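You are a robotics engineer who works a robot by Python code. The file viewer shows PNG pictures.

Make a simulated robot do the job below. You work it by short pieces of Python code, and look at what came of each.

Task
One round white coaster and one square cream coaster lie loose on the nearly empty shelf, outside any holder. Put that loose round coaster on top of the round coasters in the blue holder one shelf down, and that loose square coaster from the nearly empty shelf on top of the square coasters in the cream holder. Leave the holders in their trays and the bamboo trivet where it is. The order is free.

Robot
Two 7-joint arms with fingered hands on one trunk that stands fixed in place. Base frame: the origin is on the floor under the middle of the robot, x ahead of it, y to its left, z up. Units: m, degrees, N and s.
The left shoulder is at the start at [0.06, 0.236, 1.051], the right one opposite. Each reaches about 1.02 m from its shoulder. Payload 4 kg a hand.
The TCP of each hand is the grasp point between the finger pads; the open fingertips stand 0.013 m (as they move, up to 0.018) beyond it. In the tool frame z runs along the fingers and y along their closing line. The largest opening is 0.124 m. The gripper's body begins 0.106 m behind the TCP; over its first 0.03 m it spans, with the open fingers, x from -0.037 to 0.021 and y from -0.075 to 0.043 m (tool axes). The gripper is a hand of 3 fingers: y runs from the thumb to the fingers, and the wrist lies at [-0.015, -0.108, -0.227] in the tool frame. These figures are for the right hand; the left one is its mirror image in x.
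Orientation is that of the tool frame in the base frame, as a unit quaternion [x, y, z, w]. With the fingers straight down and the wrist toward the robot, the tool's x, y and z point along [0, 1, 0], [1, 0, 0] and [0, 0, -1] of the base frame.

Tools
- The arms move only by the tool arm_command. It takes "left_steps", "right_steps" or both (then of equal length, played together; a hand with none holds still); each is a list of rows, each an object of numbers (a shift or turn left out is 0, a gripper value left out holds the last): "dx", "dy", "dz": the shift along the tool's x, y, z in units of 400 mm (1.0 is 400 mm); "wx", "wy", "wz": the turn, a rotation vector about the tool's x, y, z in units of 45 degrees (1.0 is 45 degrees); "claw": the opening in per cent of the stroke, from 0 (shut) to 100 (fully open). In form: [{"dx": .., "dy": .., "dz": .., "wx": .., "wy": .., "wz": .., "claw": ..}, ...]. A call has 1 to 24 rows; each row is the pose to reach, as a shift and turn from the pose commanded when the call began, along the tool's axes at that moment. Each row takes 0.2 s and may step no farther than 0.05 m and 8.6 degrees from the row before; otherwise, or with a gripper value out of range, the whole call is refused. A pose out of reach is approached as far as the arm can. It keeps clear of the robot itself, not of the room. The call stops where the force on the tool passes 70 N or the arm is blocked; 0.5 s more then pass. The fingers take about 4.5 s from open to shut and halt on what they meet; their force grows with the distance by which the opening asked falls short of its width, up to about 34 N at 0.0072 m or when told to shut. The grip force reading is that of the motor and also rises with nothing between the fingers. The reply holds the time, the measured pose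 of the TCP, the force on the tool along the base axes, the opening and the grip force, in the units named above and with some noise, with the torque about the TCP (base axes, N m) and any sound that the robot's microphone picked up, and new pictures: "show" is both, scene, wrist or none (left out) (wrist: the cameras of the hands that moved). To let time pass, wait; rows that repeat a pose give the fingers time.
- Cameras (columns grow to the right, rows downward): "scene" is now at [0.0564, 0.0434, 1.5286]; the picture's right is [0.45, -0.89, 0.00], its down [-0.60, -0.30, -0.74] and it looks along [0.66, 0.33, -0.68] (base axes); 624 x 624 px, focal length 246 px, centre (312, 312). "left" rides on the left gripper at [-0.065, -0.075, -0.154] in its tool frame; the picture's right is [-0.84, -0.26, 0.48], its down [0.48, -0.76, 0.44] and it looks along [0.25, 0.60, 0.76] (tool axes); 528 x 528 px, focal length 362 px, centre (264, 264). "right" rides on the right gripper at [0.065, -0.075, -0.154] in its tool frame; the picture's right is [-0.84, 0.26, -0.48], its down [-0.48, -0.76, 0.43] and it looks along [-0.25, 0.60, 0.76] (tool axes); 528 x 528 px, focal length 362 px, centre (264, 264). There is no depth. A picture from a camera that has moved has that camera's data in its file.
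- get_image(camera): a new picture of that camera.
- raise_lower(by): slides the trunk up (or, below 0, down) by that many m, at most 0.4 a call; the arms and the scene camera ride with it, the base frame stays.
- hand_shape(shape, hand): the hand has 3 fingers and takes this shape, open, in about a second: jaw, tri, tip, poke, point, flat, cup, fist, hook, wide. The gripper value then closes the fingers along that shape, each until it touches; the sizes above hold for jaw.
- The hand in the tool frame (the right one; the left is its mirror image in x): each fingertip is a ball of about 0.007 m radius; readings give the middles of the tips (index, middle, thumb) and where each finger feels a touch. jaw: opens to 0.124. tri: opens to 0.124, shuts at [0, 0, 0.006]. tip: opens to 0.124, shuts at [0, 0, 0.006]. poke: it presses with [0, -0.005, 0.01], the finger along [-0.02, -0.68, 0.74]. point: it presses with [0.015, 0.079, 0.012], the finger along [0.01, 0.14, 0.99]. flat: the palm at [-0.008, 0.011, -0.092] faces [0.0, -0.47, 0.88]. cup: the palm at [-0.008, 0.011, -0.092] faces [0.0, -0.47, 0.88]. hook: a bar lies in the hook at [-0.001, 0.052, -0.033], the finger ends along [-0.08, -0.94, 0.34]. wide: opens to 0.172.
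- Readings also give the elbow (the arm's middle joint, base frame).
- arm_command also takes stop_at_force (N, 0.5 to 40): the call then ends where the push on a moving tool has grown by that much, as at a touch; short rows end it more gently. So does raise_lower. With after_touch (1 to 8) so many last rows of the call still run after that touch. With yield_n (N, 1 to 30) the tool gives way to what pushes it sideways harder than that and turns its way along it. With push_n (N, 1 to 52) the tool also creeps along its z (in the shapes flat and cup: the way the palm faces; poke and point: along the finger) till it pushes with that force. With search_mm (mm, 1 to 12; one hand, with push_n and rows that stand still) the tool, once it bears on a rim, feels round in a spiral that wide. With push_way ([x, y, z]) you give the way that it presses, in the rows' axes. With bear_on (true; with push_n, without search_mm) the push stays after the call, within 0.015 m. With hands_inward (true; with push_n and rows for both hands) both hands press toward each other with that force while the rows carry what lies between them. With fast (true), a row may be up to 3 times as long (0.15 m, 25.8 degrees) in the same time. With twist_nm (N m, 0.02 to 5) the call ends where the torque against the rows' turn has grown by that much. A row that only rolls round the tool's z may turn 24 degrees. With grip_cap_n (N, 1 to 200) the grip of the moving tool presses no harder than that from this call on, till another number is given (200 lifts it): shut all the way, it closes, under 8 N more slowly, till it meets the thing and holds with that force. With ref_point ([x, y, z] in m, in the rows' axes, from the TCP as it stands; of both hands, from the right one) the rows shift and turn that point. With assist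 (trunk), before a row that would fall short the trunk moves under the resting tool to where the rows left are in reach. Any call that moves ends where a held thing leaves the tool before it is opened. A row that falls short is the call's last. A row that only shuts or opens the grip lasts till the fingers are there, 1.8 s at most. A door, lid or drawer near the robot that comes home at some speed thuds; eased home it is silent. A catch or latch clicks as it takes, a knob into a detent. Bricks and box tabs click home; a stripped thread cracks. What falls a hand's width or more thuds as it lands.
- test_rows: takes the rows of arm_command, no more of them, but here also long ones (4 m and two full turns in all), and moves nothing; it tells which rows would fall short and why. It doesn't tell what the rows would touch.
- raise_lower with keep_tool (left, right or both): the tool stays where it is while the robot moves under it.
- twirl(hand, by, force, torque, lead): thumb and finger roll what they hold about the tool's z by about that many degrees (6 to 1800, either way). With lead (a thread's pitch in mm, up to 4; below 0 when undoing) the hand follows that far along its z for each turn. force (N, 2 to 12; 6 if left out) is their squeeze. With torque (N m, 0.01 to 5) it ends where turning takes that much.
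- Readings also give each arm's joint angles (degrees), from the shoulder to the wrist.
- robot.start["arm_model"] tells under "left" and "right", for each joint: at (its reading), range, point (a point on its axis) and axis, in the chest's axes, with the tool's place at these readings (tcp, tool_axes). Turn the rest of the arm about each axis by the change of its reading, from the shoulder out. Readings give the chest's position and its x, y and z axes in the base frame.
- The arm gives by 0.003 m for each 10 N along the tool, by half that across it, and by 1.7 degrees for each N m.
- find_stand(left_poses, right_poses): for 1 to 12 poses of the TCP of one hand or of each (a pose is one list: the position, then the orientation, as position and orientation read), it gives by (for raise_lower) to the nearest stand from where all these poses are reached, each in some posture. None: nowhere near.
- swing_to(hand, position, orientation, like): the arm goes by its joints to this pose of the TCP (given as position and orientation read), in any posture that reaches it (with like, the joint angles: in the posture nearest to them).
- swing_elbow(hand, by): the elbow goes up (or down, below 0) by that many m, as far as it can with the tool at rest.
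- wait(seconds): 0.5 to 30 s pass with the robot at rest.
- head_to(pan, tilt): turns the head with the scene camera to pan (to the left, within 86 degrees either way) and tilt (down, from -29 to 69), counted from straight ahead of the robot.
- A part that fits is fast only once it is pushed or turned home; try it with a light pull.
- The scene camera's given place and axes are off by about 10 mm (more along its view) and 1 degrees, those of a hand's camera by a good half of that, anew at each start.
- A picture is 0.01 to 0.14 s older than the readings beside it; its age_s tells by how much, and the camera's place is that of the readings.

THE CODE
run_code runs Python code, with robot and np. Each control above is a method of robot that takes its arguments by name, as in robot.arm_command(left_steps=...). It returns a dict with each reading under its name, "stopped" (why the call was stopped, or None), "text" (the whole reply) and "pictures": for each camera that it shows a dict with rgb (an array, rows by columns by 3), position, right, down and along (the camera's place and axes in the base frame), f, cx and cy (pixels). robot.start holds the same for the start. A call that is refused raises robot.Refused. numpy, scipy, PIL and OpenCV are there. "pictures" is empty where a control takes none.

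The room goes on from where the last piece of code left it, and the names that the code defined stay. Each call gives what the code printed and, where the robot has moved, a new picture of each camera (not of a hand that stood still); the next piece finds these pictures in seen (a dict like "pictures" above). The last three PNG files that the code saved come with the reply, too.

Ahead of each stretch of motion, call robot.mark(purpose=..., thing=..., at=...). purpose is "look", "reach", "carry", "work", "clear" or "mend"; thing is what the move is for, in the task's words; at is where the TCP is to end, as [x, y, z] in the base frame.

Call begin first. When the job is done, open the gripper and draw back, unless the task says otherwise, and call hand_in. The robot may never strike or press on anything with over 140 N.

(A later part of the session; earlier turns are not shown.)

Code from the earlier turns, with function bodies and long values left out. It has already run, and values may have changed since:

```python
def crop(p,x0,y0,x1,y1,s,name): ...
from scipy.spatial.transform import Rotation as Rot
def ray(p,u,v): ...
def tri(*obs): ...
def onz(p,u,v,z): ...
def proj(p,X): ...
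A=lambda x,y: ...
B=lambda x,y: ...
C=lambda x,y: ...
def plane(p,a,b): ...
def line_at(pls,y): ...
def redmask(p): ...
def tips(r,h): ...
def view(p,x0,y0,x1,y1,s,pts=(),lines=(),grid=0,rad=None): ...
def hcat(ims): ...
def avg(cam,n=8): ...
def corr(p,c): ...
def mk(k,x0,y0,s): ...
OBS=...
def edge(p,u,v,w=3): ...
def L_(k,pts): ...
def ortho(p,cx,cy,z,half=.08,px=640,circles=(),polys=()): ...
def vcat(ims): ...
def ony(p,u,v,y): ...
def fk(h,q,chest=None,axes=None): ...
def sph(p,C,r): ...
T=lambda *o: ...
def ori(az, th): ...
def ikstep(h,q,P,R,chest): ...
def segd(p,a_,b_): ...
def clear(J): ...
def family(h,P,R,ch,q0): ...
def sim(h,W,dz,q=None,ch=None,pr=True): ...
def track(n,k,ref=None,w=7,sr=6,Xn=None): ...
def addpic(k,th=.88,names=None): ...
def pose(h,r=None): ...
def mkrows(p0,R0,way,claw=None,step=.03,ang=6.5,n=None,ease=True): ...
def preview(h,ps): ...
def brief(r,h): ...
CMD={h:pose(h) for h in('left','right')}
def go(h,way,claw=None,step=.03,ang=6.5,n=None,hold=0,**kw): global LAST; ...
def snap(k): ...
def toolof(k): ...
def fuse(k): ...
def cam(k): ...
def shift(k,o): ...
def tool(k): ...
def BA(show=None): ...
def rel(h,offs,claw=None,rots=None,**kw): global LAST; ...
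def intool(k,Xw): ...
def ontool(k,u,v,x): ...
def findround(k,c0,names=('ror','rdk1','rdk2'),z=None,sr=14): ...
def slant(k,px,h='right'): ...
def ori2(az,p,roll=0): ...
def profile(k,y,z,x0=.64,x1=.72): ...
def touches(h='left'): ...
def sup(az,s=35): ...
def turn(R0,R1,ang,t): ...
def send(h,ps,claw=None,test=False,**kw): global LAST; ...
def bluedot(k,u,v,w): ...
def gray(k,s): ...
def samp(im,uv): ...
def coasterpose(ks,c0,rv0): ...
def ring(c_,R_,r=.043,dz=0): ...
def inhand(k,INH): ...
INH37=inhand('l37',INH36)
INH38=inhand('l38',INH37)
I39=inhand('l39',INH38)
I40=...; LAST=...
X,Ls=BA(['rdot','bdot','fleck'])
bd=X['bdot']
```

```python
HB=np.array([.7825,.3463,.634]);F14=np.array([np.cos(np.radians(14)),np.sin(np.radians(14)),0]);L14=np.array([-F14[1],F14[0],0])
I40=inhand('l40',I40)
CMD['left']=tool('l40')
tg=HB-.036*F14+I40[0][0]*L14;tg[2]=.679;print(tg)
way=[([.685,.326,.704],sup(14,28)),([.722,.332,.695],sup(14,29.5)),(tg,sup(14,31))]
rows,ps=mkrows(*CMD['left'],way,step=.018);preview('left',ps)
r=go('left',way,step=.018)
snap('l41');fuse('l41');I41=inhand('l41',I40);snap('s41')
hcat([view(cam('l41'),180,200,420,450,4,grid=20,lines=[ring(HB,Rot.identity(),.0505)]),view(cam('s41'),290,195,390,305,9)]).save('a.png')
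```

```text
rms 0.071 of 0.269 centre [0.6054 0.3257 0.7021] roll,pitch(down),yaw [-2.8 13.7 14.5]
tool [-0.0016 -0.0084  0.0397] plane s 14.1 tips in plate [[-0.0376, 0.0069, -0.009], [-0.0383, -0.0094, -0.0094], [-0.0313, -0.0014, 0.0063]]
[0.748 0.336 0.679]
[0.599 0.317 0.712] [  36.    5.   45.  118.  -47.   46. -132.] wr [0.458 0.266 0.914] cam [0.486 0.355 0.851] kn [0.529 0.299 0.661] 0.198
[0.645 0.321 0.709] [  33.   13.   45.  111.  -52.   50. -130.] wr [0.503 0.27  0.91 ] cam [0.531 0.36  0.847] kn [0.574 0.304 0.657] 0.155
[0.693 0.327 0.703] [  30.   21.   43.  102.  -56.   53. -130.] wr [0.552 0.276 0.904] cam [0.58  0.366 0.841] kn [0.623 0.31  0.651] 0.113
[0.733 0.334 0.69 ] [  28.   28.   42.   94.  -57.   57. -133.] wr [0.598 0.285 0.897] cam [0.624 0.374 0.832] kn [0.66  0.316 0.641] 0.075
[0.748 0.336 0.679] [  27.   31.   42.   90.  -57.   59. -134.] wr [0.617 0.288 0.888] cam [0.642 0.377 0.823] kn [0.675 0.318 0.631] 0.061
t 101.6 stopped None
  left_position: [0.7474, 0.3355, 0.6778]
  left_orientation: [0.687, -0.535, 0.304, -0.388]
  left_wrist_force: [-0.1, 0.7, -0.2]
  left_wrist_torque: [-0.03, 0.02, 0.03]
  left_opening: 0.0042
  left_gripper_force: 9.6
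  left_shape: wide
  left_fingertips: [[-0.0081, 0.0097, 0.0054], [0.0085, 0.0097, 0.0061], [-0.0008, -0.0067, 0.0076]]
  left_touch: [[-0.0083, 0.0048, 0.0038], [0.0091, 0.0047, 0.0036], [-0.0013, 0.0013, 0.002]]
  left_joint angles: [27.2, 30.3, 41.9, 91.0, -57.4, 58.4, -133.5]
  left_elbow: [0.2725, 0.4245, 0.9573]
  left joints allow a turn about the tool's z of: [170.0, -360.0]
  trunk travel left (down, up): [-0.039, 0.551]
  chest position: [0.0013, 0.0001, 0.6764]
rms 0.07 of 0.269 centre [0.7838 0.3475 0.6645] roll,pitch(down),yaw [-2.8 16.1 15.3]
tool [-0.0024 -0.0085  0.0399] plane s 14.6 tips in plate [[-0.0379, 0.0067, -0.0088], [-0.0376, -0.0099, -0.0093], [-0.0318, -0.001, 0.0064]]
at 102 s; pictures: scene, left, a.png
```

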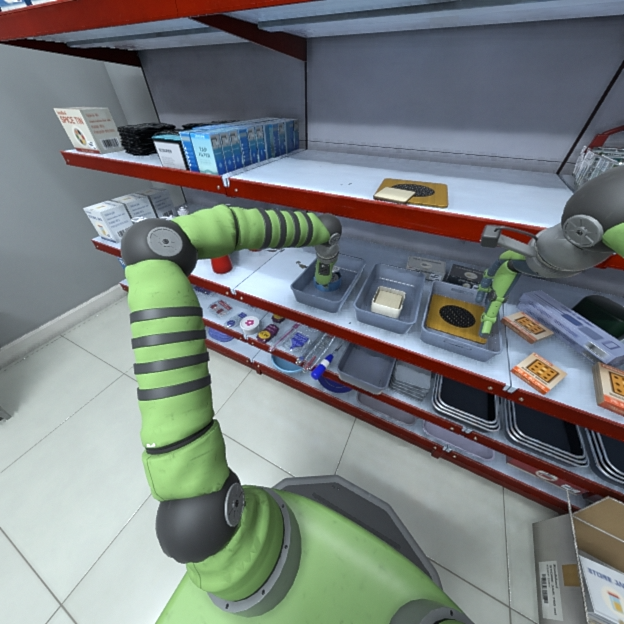

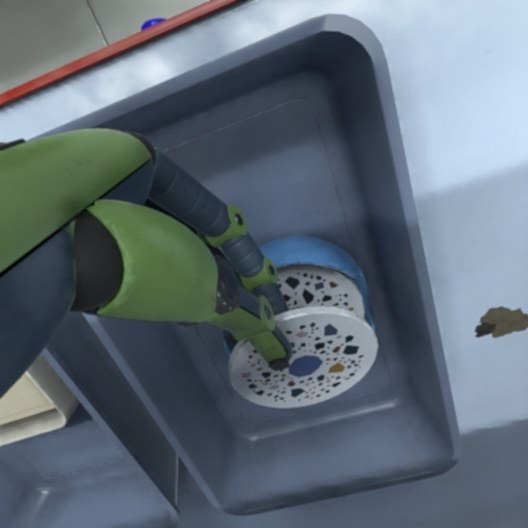

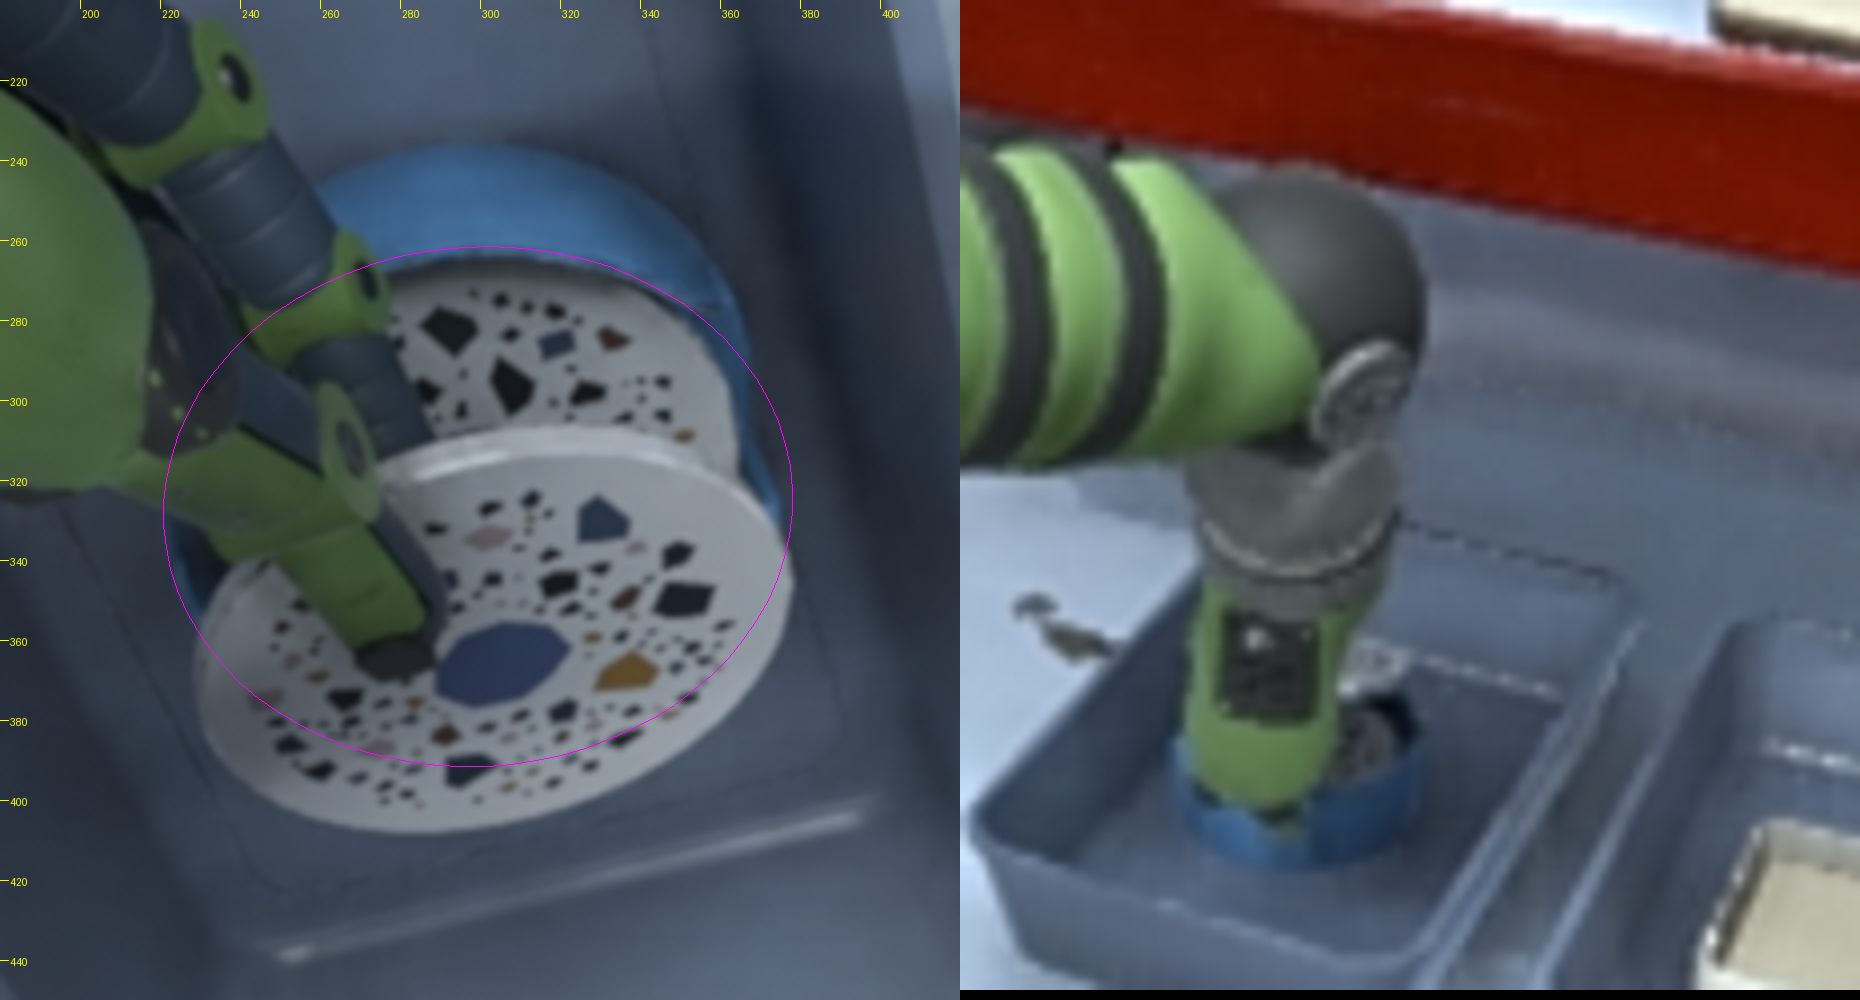

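```python
oh=-.001*L14+.0005*F14
zs=[.002,.004,.006,.0075]+[.0075+.0008*i for i in range(1,13)]
r=rel('left',[oh*min(1,(i+1)/3)+[0,0,-z] for i,z in enumerate(zs)],rots=[L14*2*min(1,(i+1)/5) for i in range(len(zs))],stop_at_force=1.5)
touches()
snap('l42');fuse('l42');I42=inhand('l42',I41);snap('s42')
hcat([view(cam('l42'),180,200,420,450,4,grid=20,lines=[ring(HB,Rot.identity(),.0505)]),view(cam('s42'),290,195,390,305,9)]).save('a.png')
```

```text
t 105.7 stopped stopped in row 16 (left hand): the force on the tool changed by as much as was asked; the commanded pose now lies on the row's line, as far along as the tool got
  left_position: [0.7482, 0.3339, 0.6601]
  left_orientation: [0.694, -0.539, 0.294, -0.376]
  left_wrist_force: [-0.2, -0.4, 0.8]
  left_wrist_torque: [0.0, 0.03, 0.0]
  left_opening: 0.0045
  left_gripper_force: 10.7
  left_shape: wide
  left_fingertips: [[-0.0081, 0.0097, 0.0054], [0.0081, 0.0083, 0.0049], [-0.0008, -0.0067, 0.0076]]
  left_touch: [[-0.0092, 0.0047, 0.004], [0.0079, 0.0075, 0.0023], [-0.0018, 0.0001, 0.0021]]
  left_joint angles: [26.8, 32.1, 41.3, 90.1, -56.9, 59.3, -134.0]
  left_elbow: [0.2798, 0.4232, 0.9478]
  left joints allow a turn about the tool's z of: [170.0, -360.0]
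  trunk travel left (down, up): [-0.039, 0.551]
  chest position: [0.0013, 0.0001, 0.6764]
  stopped in row 16 (left hand): the force on the tool changed by as much as was asked; the commanded pose now lies on the row's line, as far along as the tool got
[array([0.7467, 0.343 , 0.654 ]), array([0.7481, 0.3257, 0.6526]), array([0.7494, 0.3361, 0.6589])]
rms 0.068 of 0.269 centre [0.7843 0.3453 0.6457] roll,pitch(down),yaw [-5.4 18.3 14.6]
tool [-0.0019 -0.0085  0.0398] plane s 14.2 tips in plate [[-0.0378, 0.0068, -0.0089], [-0.038, -0.0095, -0.0083], [-0.0317, -0.0014, 0.0061]]
at 106 s; pictures: scene, left, a.png
```

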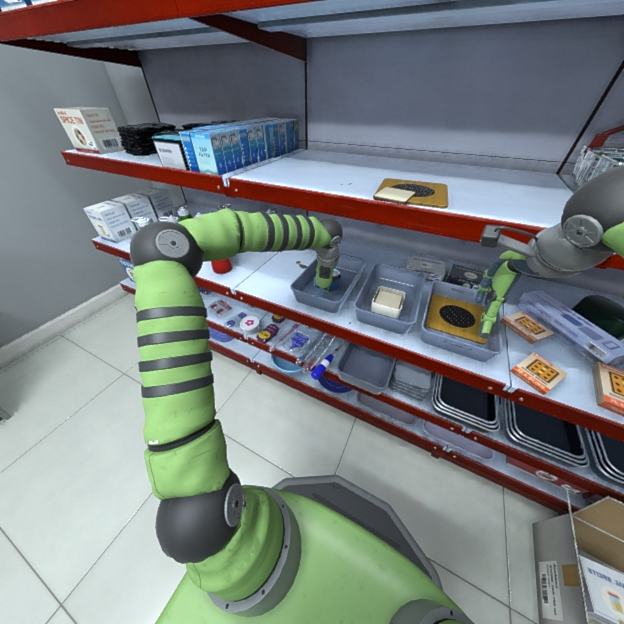

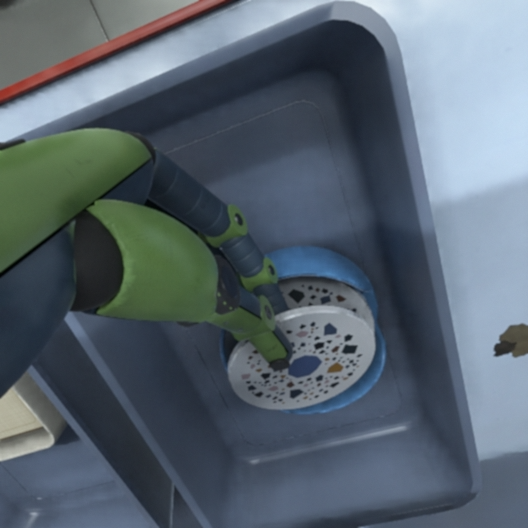

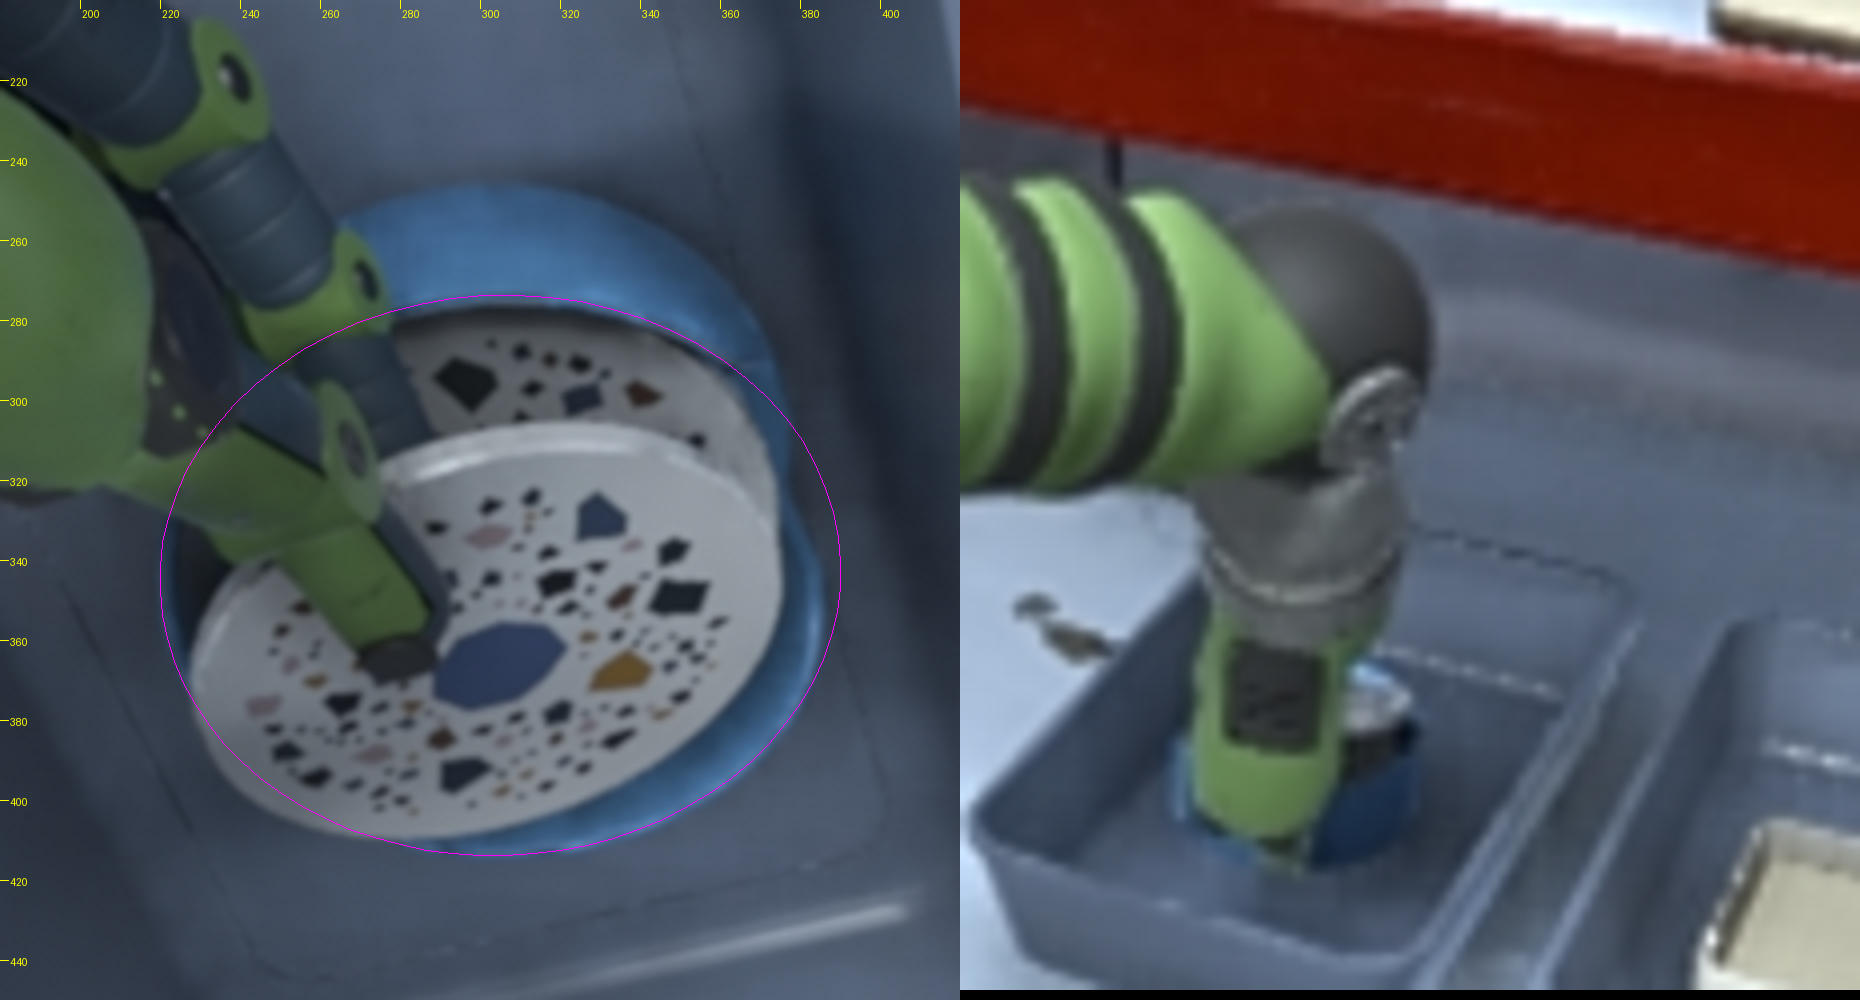

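```python
robot.mark(purpose='clear',thing='loose round white coaster',at=[.715,.326,.675])
o=.002*F14+[0,0,.004]
r=rel('left',[o*.4,o*.8,o,o],claw=[0,10,10,10])
touches()
snap('l43');fuse('l43')
hcat([view(cam('l43'),180,200,420,450,4,grid=20,lines=[ring(HB,Rot.identity(),.0505)]),view(snap('s43'),290,195,390,305,9)]).save('a.png')
```

```text
t 107.0 stopped None
  left_position: [0.7522, 0.3354, 0.6647]
  left_orientation: [0.693, -0.541, 0.294, -0.375]
  left_wrist_force: [-0.4, -0.2, 0.9]
  left_wrist_torque: [-0.01, 0.01, -0.01]
  left_opening: 0.0187
  left_gripper_force: 0.0
  left_shape: wide
  left_fingertips: [[-0.007, 0.0158, 0.0045], [0.0099, 0.0151, 0.0043], [0.0, -0.0161, 0.0079]]
  left_touch: [-, [0.0066, 0.03, 0.0034], -]
  left_joint angles: [26.5, 32.4, 41.3, 88.9, -56.7, 60.0, -134.6]
  left_elbow: [0.2861, 0.4256, 0.949]
  left joints allow a turn about the tool's z of: [170.0, -360.0]
  trunk travel left (down, up): [-0.039, 0.551]
  chest position: [0.0013, 0.0001, 0.6764]
[None, array([0.7407, 0.3257, 0.6377]), None]
at 107 s; pictures: scene, left, a.png
```

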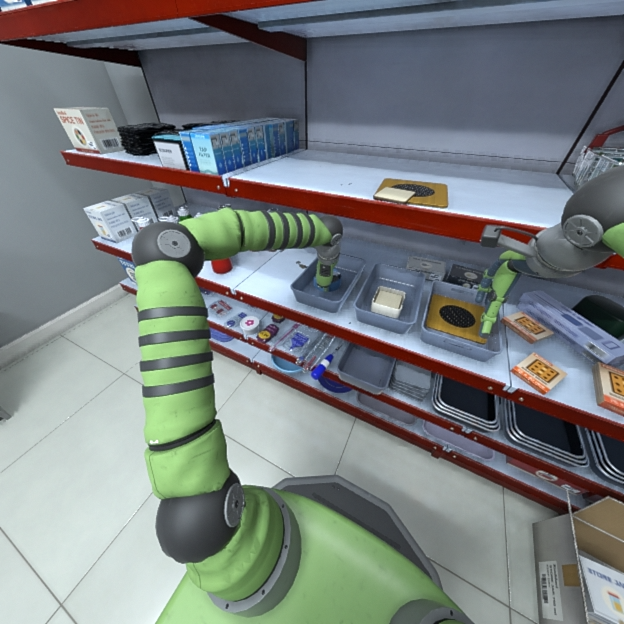

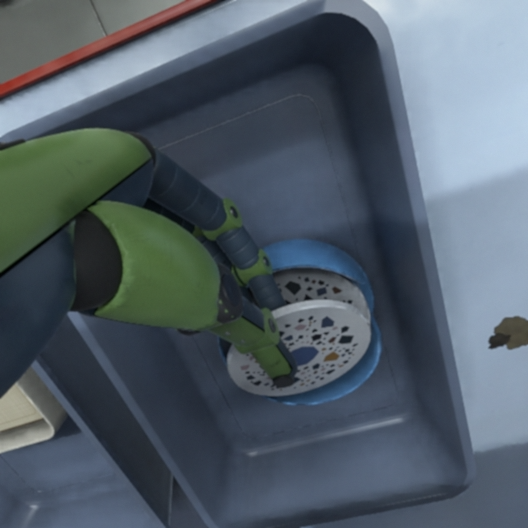

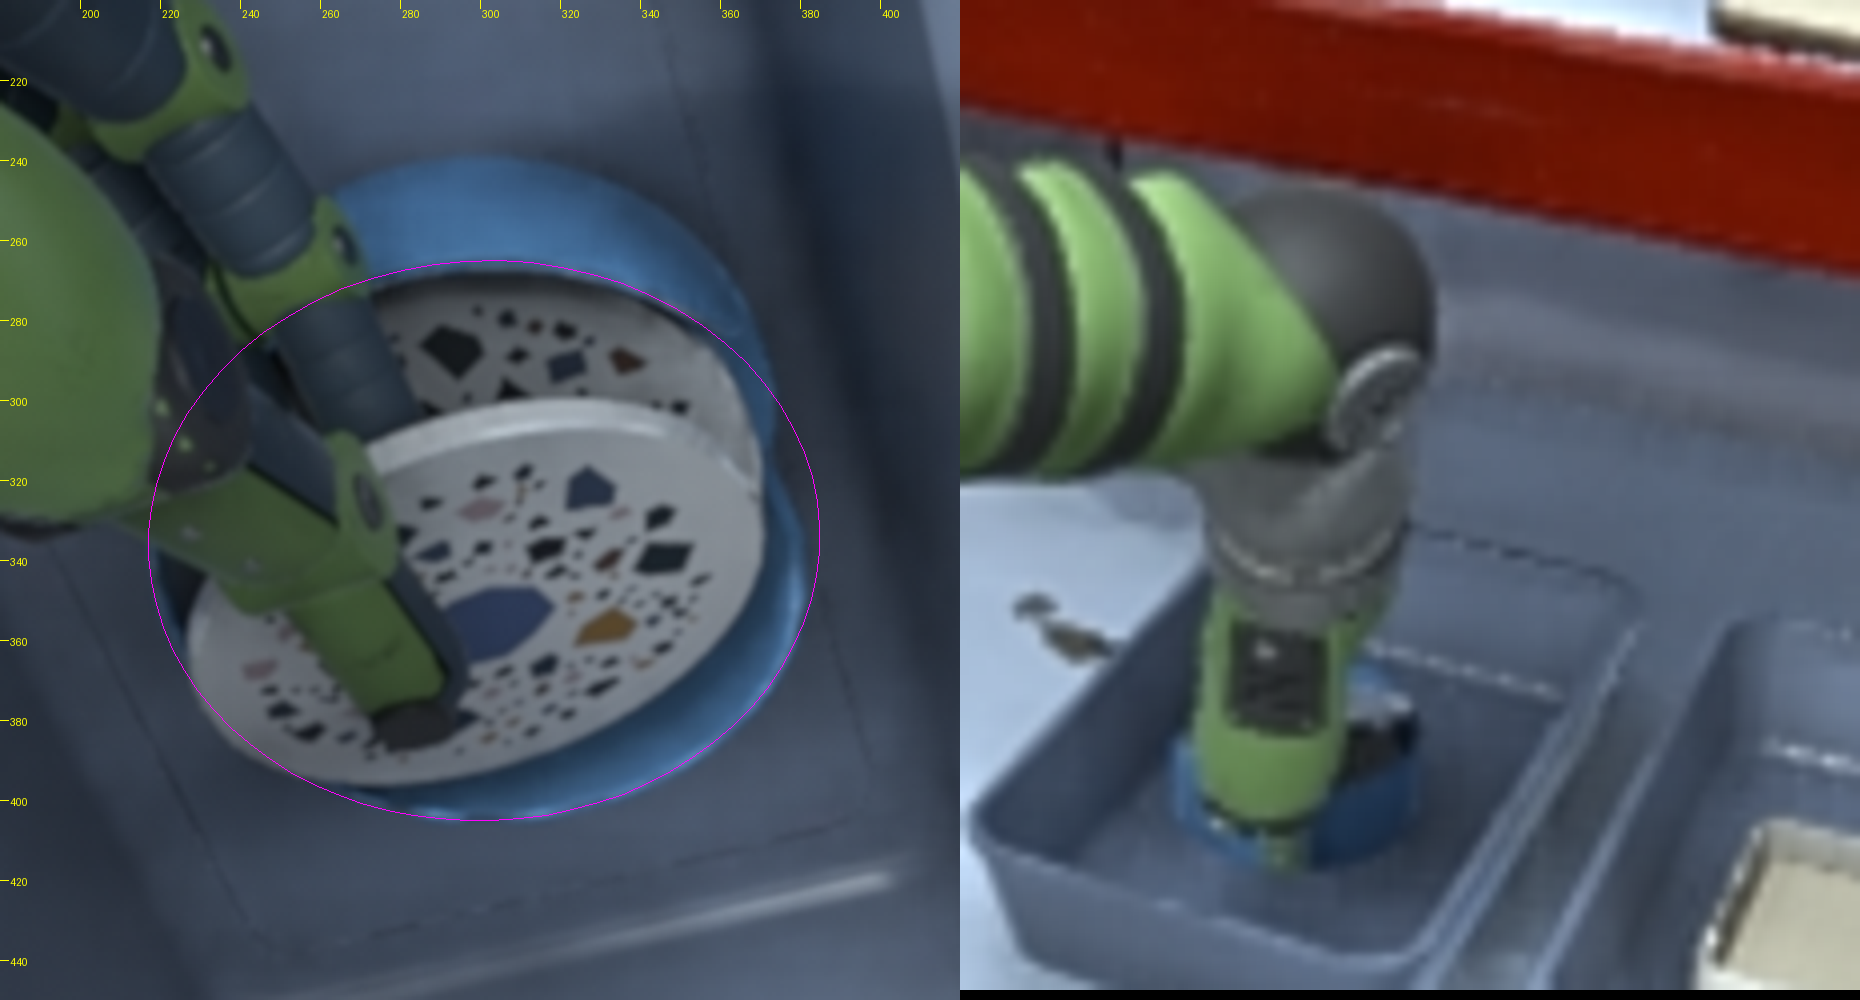

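```python
P,R_=tool('l43')
cc,Rc=coasterpose(['l43'],onz(cam('l43'),302,356,.6435),(Rot.from_euler('z',15,degrees=True)*Rot.from_euler('y',23,degrees=True)).as_rotvec())
print(Rc.inv().apply(P+R_.apply(LAST['left_fingertips'])-cc))
rg=ring(cc,Rc,dz=-.0046);lo=rg[rg[:,2].argmin()];hi=rg[rg[:,2].argmax()]
print([( round((q-HB)@F14,4),round((q-HB)@L14,4),round(q[2],4)) for q in(lo,hi,cc)])
```

```text
rms 0.092 of 0.269 centre [0.7861 0.3459 0.6433] roll,pitch(down),yaw [-4.8 22.9 14.6]
[[-0.0397  0.0057 -0.0108]
 [-0.0399 -0.0112 -0.0107]
 [-0.031  -0.0025  0.0198]]
[(np.float64(0.0408), np.float64(0.0026), np.float64(0.622)), (np.float64(-0.0377), np.float64(-0.0054), np.float64(0.6562)), (np.float64(0.0034), np.float64(-0.0012), np.float64(0.6433))]
at 107 s; pictures: none, as the robot has not moved
```

```python
r=rel('left',[F14*a_+[0,0,b_] for a_,b_ in((.003,.0025),(.004,.003),(-.028,.024),(-.04,.034))],rots=[L14*t for t in(0,0,-1.5,-2.5)])
snap('l44');fuse('l44')
hcat([view(cam('l44'),200,240,420,460,4,grid=20),view(snap('s44'),290,220,380,315,9)]).save('a.png')
```

```text
t 108.4 stopped None
  left_position: [0.7113, 0.3249, 0.6972]
  left_orientation: [0.683, -0.534, 0.306, -0.393]
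  left_wrist_force: [-0.4, -0.6, 1.1]
  left_wrist_torque: [-0.03, 0.02, 0.0]
  left_opening: 0.0192
  left_gripper_force: 0.0
  left_shape: wide
  left_fingertips: [[-0.007, 0.0158, 0.0045], [0.0099, 0.0151, 0.0043], [0.0, -0.0161, 0.0079]]
  left_joint angles: [28.2, 24.3, 42.8, 97.5, -55.3, 57.0, -131.7]
  left_elbow: [0.2384, 0.418, 0.9812]
  left joints allow a turn about the tool's z of: [170.0, -260.0]
  trunk travel left (down, up): [-0.039, 0.551]
  chest position: [0.0012, 0.0001, 0.6764]
at 108 s; pictures: scene, left, a.png
```

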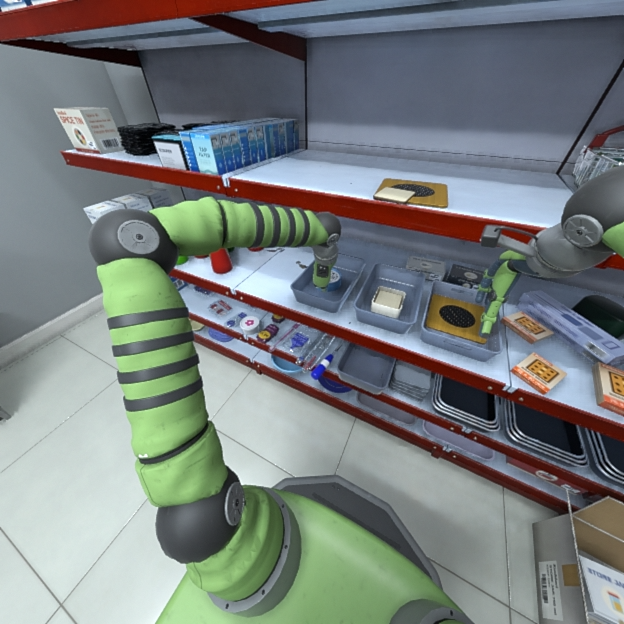

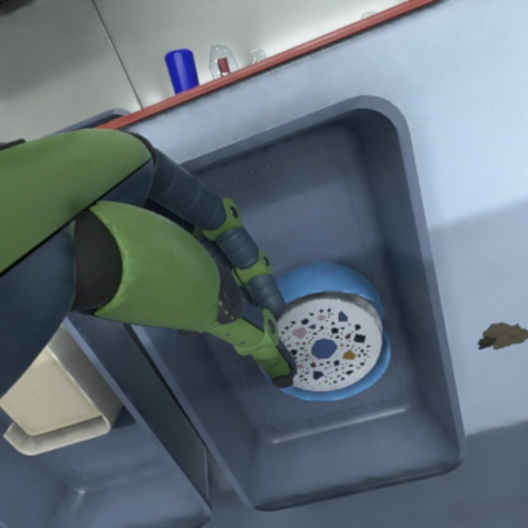

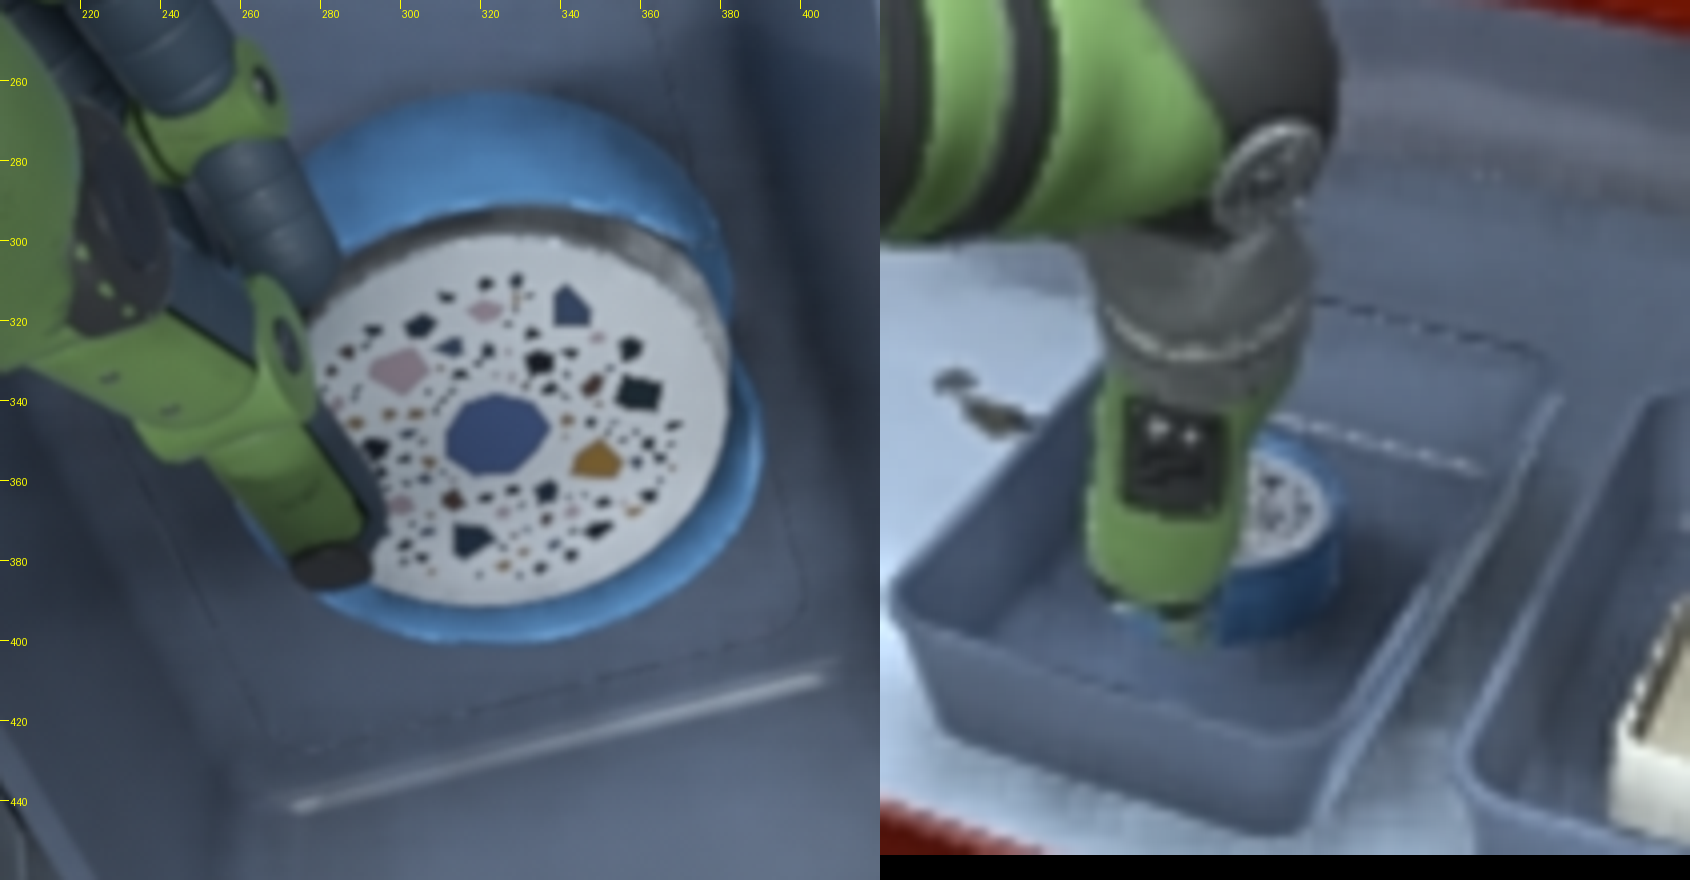

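```python
cc,Rc=coasterpose(['l44'],onz(cam('l44'),323.8,348.5,.627),[0,0,np.radians(15)])
CMD['left']=tool('l44')
robot.mark(purpose='reach',thing='loose square cream coaster',at=[.683,.159,.956])
way=[([.665,.305,.712],sup(11,31)),([.6,.225,.716],sup(2,41)),([.585,.17,.716],sup(-4,50))]
rows,ps=mkrows(*CMD['left'],way,step=.028);preview('left',ps)
r=go('left',way,claw=None,step=.028)
snap('l45');fuse('l45');snap('r45');fuse('r45');snap('s45')
if not r['stopped']:
    LAST=robot.raise_lower(by=.26);brief(LAST,'left')
    snap('l46');fuse('l46');snap('r46');fuse('r46')
    hcat([ortho(cam('l46'),.72,.15,.9612,half=.07,px=700),ortho(cam('l46'),.72,.15,.9565,half=.07,px=700)]).save('a.png')
view(cam('s45'),280,240,430,345,8).save('b.png')
```

```text
rms 0.072 of 0.269 centre [0.7865 0.346  0.6271] roll,pitch(down),yaw [-0.  -0.  15.1]
[0.663 0.304 0.712] [  31.   17.   46.  105.  -50.   55. -134.] wr [0.53  0.263 0.921] cam [0.559 0.35  0.856] kn [0.589 0.29  0.664] 0.13
[0.61  0.245 0.716] [  31.   14.   51.  109.  -42.   61. -140.] wr [0.5   0.222 0.94 ] cam [0.531 0.304 0.87 ] kn [0.53  0.239 0.678] 0.163
[0.587 0.184 0.716] [  24.   20.   53.  104.  -38.   73. -141.] wr [0.513 0.172 0.956] cam [0.542 0.251 0.88 ] kn [0.501 0.188 0.692] 0.159
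[0.585 0.17  0.716] [  22.   22.   53.  102.  -38.   76. -141.] wr [0.521 0.159 0.959] cam [0.548 0.238 0.882] kn [0.498 0.176 0.695] 0.154
t 110.9 stopped None
  left_position: [0.5852, 0.1705, 0.7209]
  left_orientation: [-0.641, 0.688, -0.25, 0.231]
  left_wrist_force: [0.8, -0.1, -0.6]
  left_wrist_torque: [0.02, -0.01, -0.03]
  left_opening: 0.0192
  left_gripper_force: 0.1
  left_shape: wide
  left_fingertips: [[-0.007, 0.0158, 0.0045], [0.0099, 0.0151, 0.0043], [0.0, -0.0161, 0.0079]]
  left_joint angles: [22.2, 22.1, 53.8, 101.4, -37.1, 76.9, -141.5]
  left_elbow: [0.2302, 0.3919, 1.0027]
  left joints allow a turn about the tool's z of: [60.0, -110.0]
  trunk travel left (down, up): [-0.039, 0.551]
  chest position: [0.0012, -0.0003, 0.6762]
t 114.5 stopped None
  left_position: [0.5847, 0.1691, 0.98]
  left_orientation: [-0.641, 0.688, -0.251, 0.231]
  left_wrist_force: [0.3, 0.6, 0.2]
  left_wrist_torque: [0.03, 0.0, 0.03]
  left_opening: 0.0192
  left_gripper_force: 0.0
  left_shape: wide
  left_fingertips: [[-0.007, 0.0158, 0.0045], [0.0099, 0.0151, 0.0043], [0.0, -0.0161, 0.0079]]
  left_joint angles: [22.4, 22.1, 53.9, 101.5, -37.1, 76.8, -141.4]
  left_elbow: [0.2323, 0.3943, 1.2627]
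  trunk travel left (down, up): [-0.299, 0.291]
  chest position: [0.0019, 0.0005, 0.936]
at 114 s; pictures: scene, right, left, a.png, b.png
```

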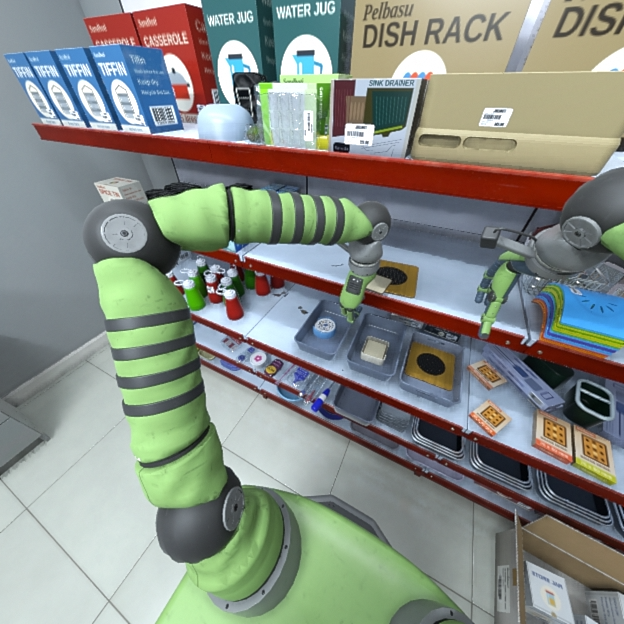

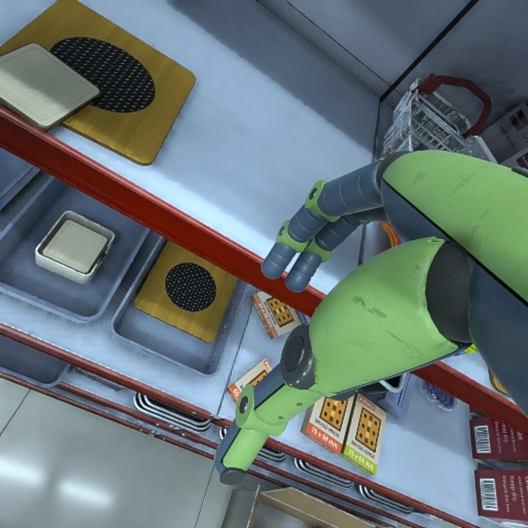

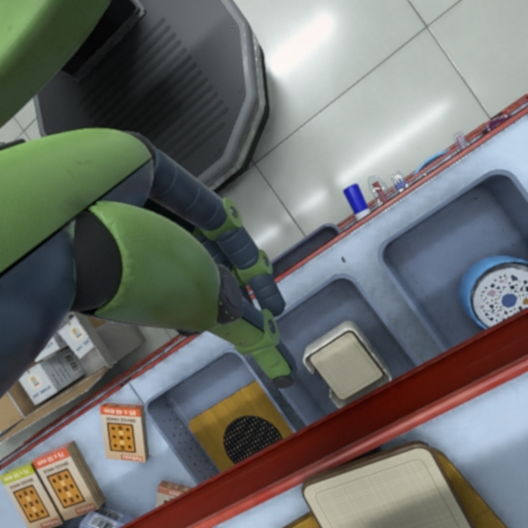

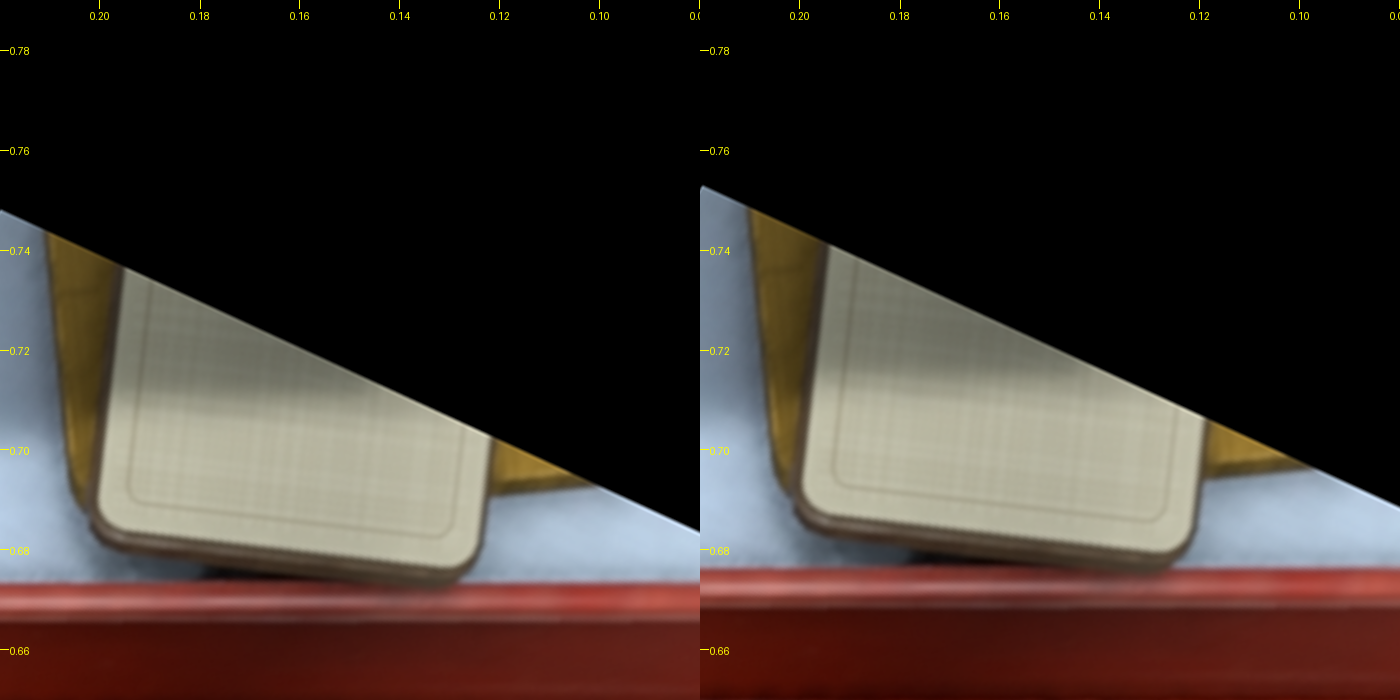

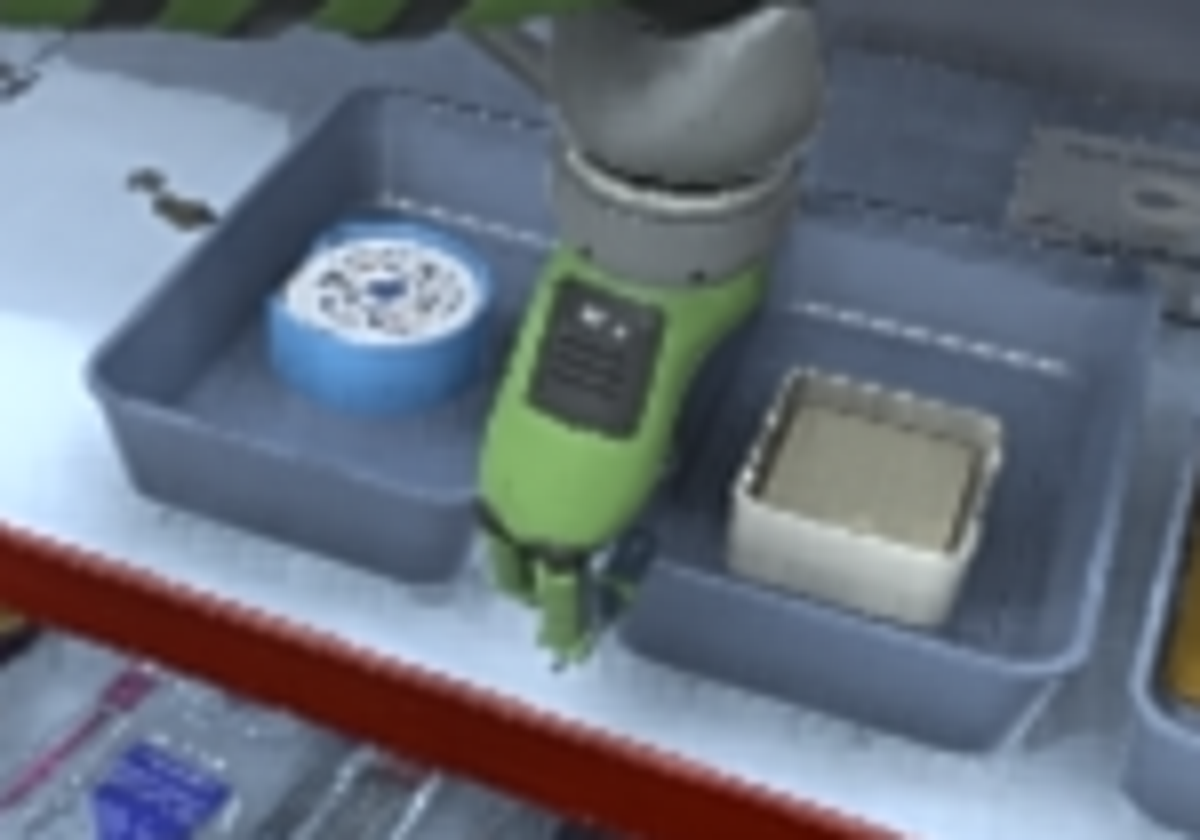

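```python
CMD['left']=tool('l46');R=sup(-4,53)
tg=np.array([.7205,.157,.9612+.008+.006])-R.apply([0,-.0405,.0055]);print(tg,tg+R.apply([0,.04,.005]))
way=[([.62,.165,.969],sup(-4,51)),([.66,.161,.959],sup(-4,52.5)),(tg,R)]
rows,ps=mkrows(*CMD['left'],way,step=.014);preview('left',ps)
r=go('left',way,claw=38,step=.014);print(tips(r,'left'))
snap('l47');fuse('l47');snap('r47');fuse('r47')
hcat([ortho(cam('l47'),.72,.15,.9612,half=.07,px=700,circles=[(t[0],t[1],.007) for t in tips(r,'left')]),view(cam('r47'),0,0,130,150,5,pts=tips(r,'left'),rad=.008)]).save('a.png')
```

```text
[0.6849 0.1595 0.9552] [0.6561 0.1615 0.9272]
[0.61  0.166 0.972] [  20.   27.   52.   97.  -40.   79. -141.] wr [0.549 0.155 1.215] cam [0.575 0.234 1.139] kn [0.523 0.172 0.952] 0.103
[0.647 0.162 0.962] [  16.   33.   50.   90.  -43.   82. -142.] wr [0.591 0.151 1.207] cam [0.616 0.229 1.129] kn [0.559 0.168 0.944] 0.072
[0.678 0.16  0.956] [  13.   38.   48.   82.  -45.   85. -144.] wr [0.626 0.148 1.202] cam [0.65  0.227 1.124] kn [0.591 0.166 0.94 ] 0.058
[0.685 0.159 0.955] [  13.   39.   48.   81.  -45.   86. -144.] wr [0.634 0.148 1.201] cam [0.657 0.227 1.123] kn [0.597 0.166 0.939] 0.057
t 117.0 stopped None
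  left_position: [0.6846, 0.1583, 0.9552]
  left_orientation: [-0.646, 0.694, -0.232, 0.216]
  left_wrist_force: [0.5, 0.3, 0.3]
  left_wrist_torque: [0.05, 0.0, 0.0]
  left_opening: 0.0636
  left_gripper_force: 0.1
  left_shape: wide
  left_fingertips: [[-0.0076, 0.0401, 0.0046], [0.0097, 0.0399, 0.0051], [0.0002, -0.0383, 0.006]]
  left_joint angles: [12.6, 38.4, 47.3, 80.9, -44.5, 85.4, -144.5]
  left_elbow: [0.3299, 0.3649, 1.2025]
  left joints allow a turn about the tool's z of: [50.0, -360.0]
  trunk travel left (down, up): [-0.299, 0.291]
  chest position: [0.0022, 0.0004, 0.9358]
[[0.6559 0.168  0.9274]
 [0.6552 0.1507 0.9271]
 [0.7187 0.1557 0.9734]]
at 117 s; pictures: scene, left, a.png
```

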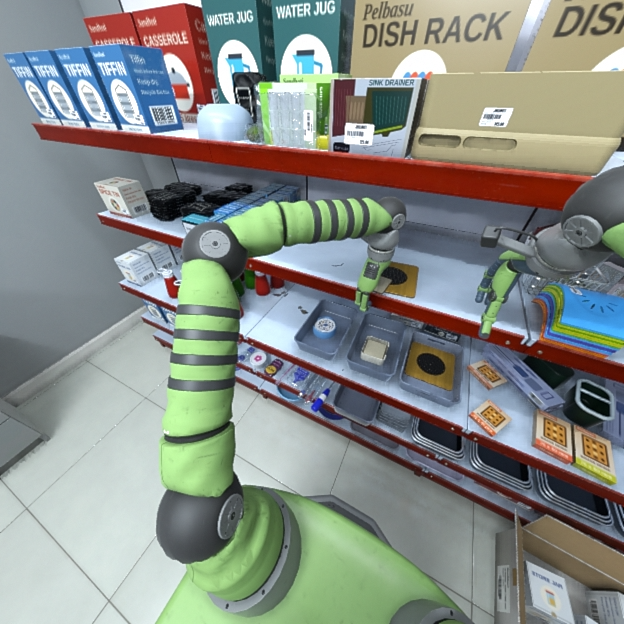

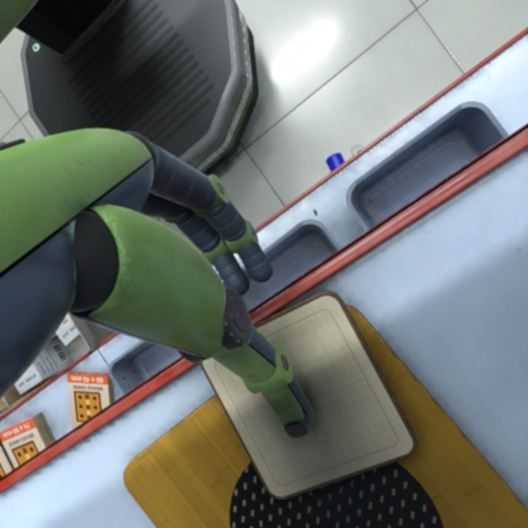

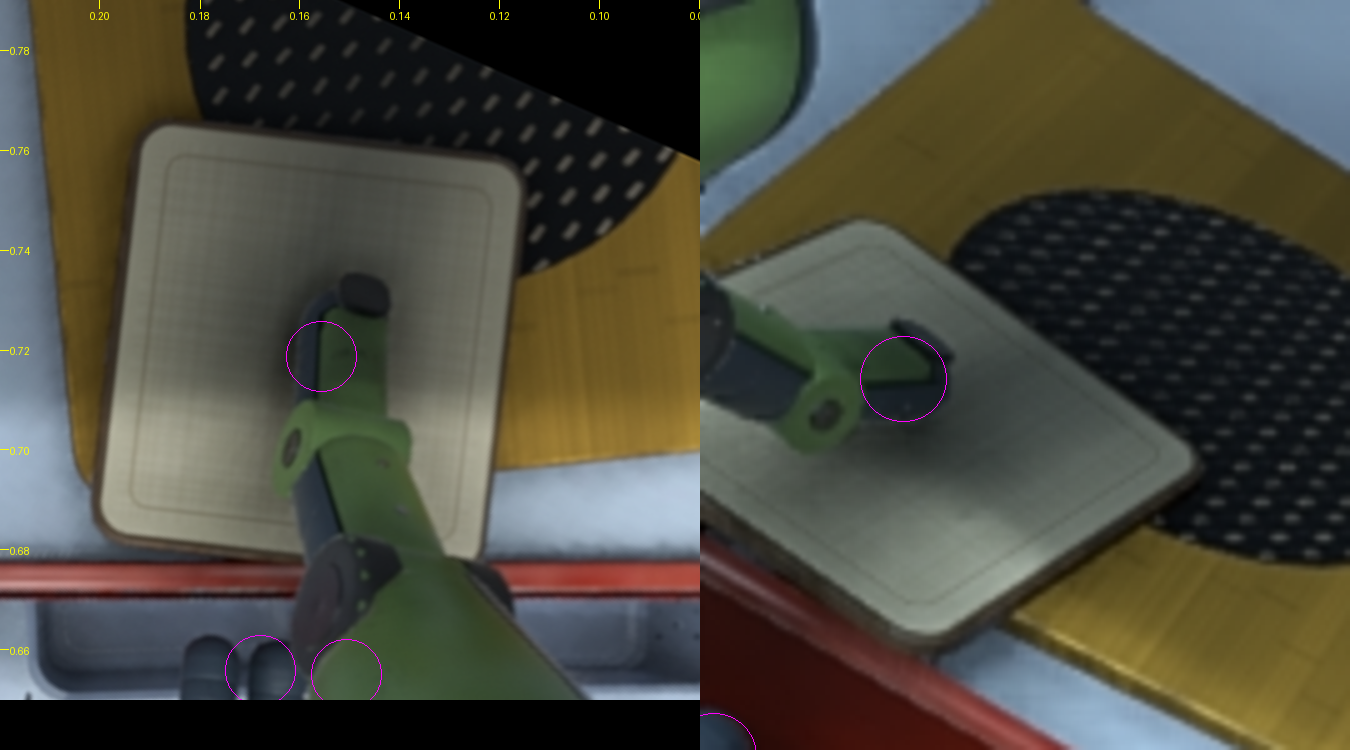

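```python
oh=np.array([.005,.0012,0])
r=rel('left',[oh*.5+[0,0,-.0008],oh+[0,0,-.0018]]+[oh+[0,0,-.0018-.0006*i] for i in range(1,13)],stop_at_force=1.8)
touches();print(tips(r,'left'))
```

```text
t 120.4 stopped None
  left_position: [0.6906, 0.1607, 0.9471]
  left_orientation: [-0.646, 0.694, -0.234, 0.216]
  left_wrist_force: [-0.4, -0.3, 1.6]
  left_wrist_torque: [-0.02, -0.06, 0.0]
  left_opening: 0.0678
  left_gripper_force: 0.1
  left_shape: wide
  left_fingertips: [[-0.0076, 0.0401, 0.0046], [0.0097, 0.0399, 0.0051], [-0.0001, -0.0435, 0.0067]]
  left_touch: [-, -, [-0.0001, -0.0393, 0.0111]]
  left_joint angles: [12.7, 39.2, 46.8, 80.6, -45.0, 84.8, -144.7]
  left_elbow: [0.3317, 0.3654, 1.2007]
  left joints allow a turn about the tool's z of: [50.0, -360.0]
  trunk travel left (down, up): [-0.299, 0.291]
  chest position: [0.0022, 0.0004, 0.9358]
[None, None, array([0.7285, 0.1581, 0.962 ])]
[[0.662  0.1703 0.9192]
 [0.6612 0.153  0.919 ]
 [0.7292 0.158  0.968 ]]
at 120 s; pictures: scene, left
```

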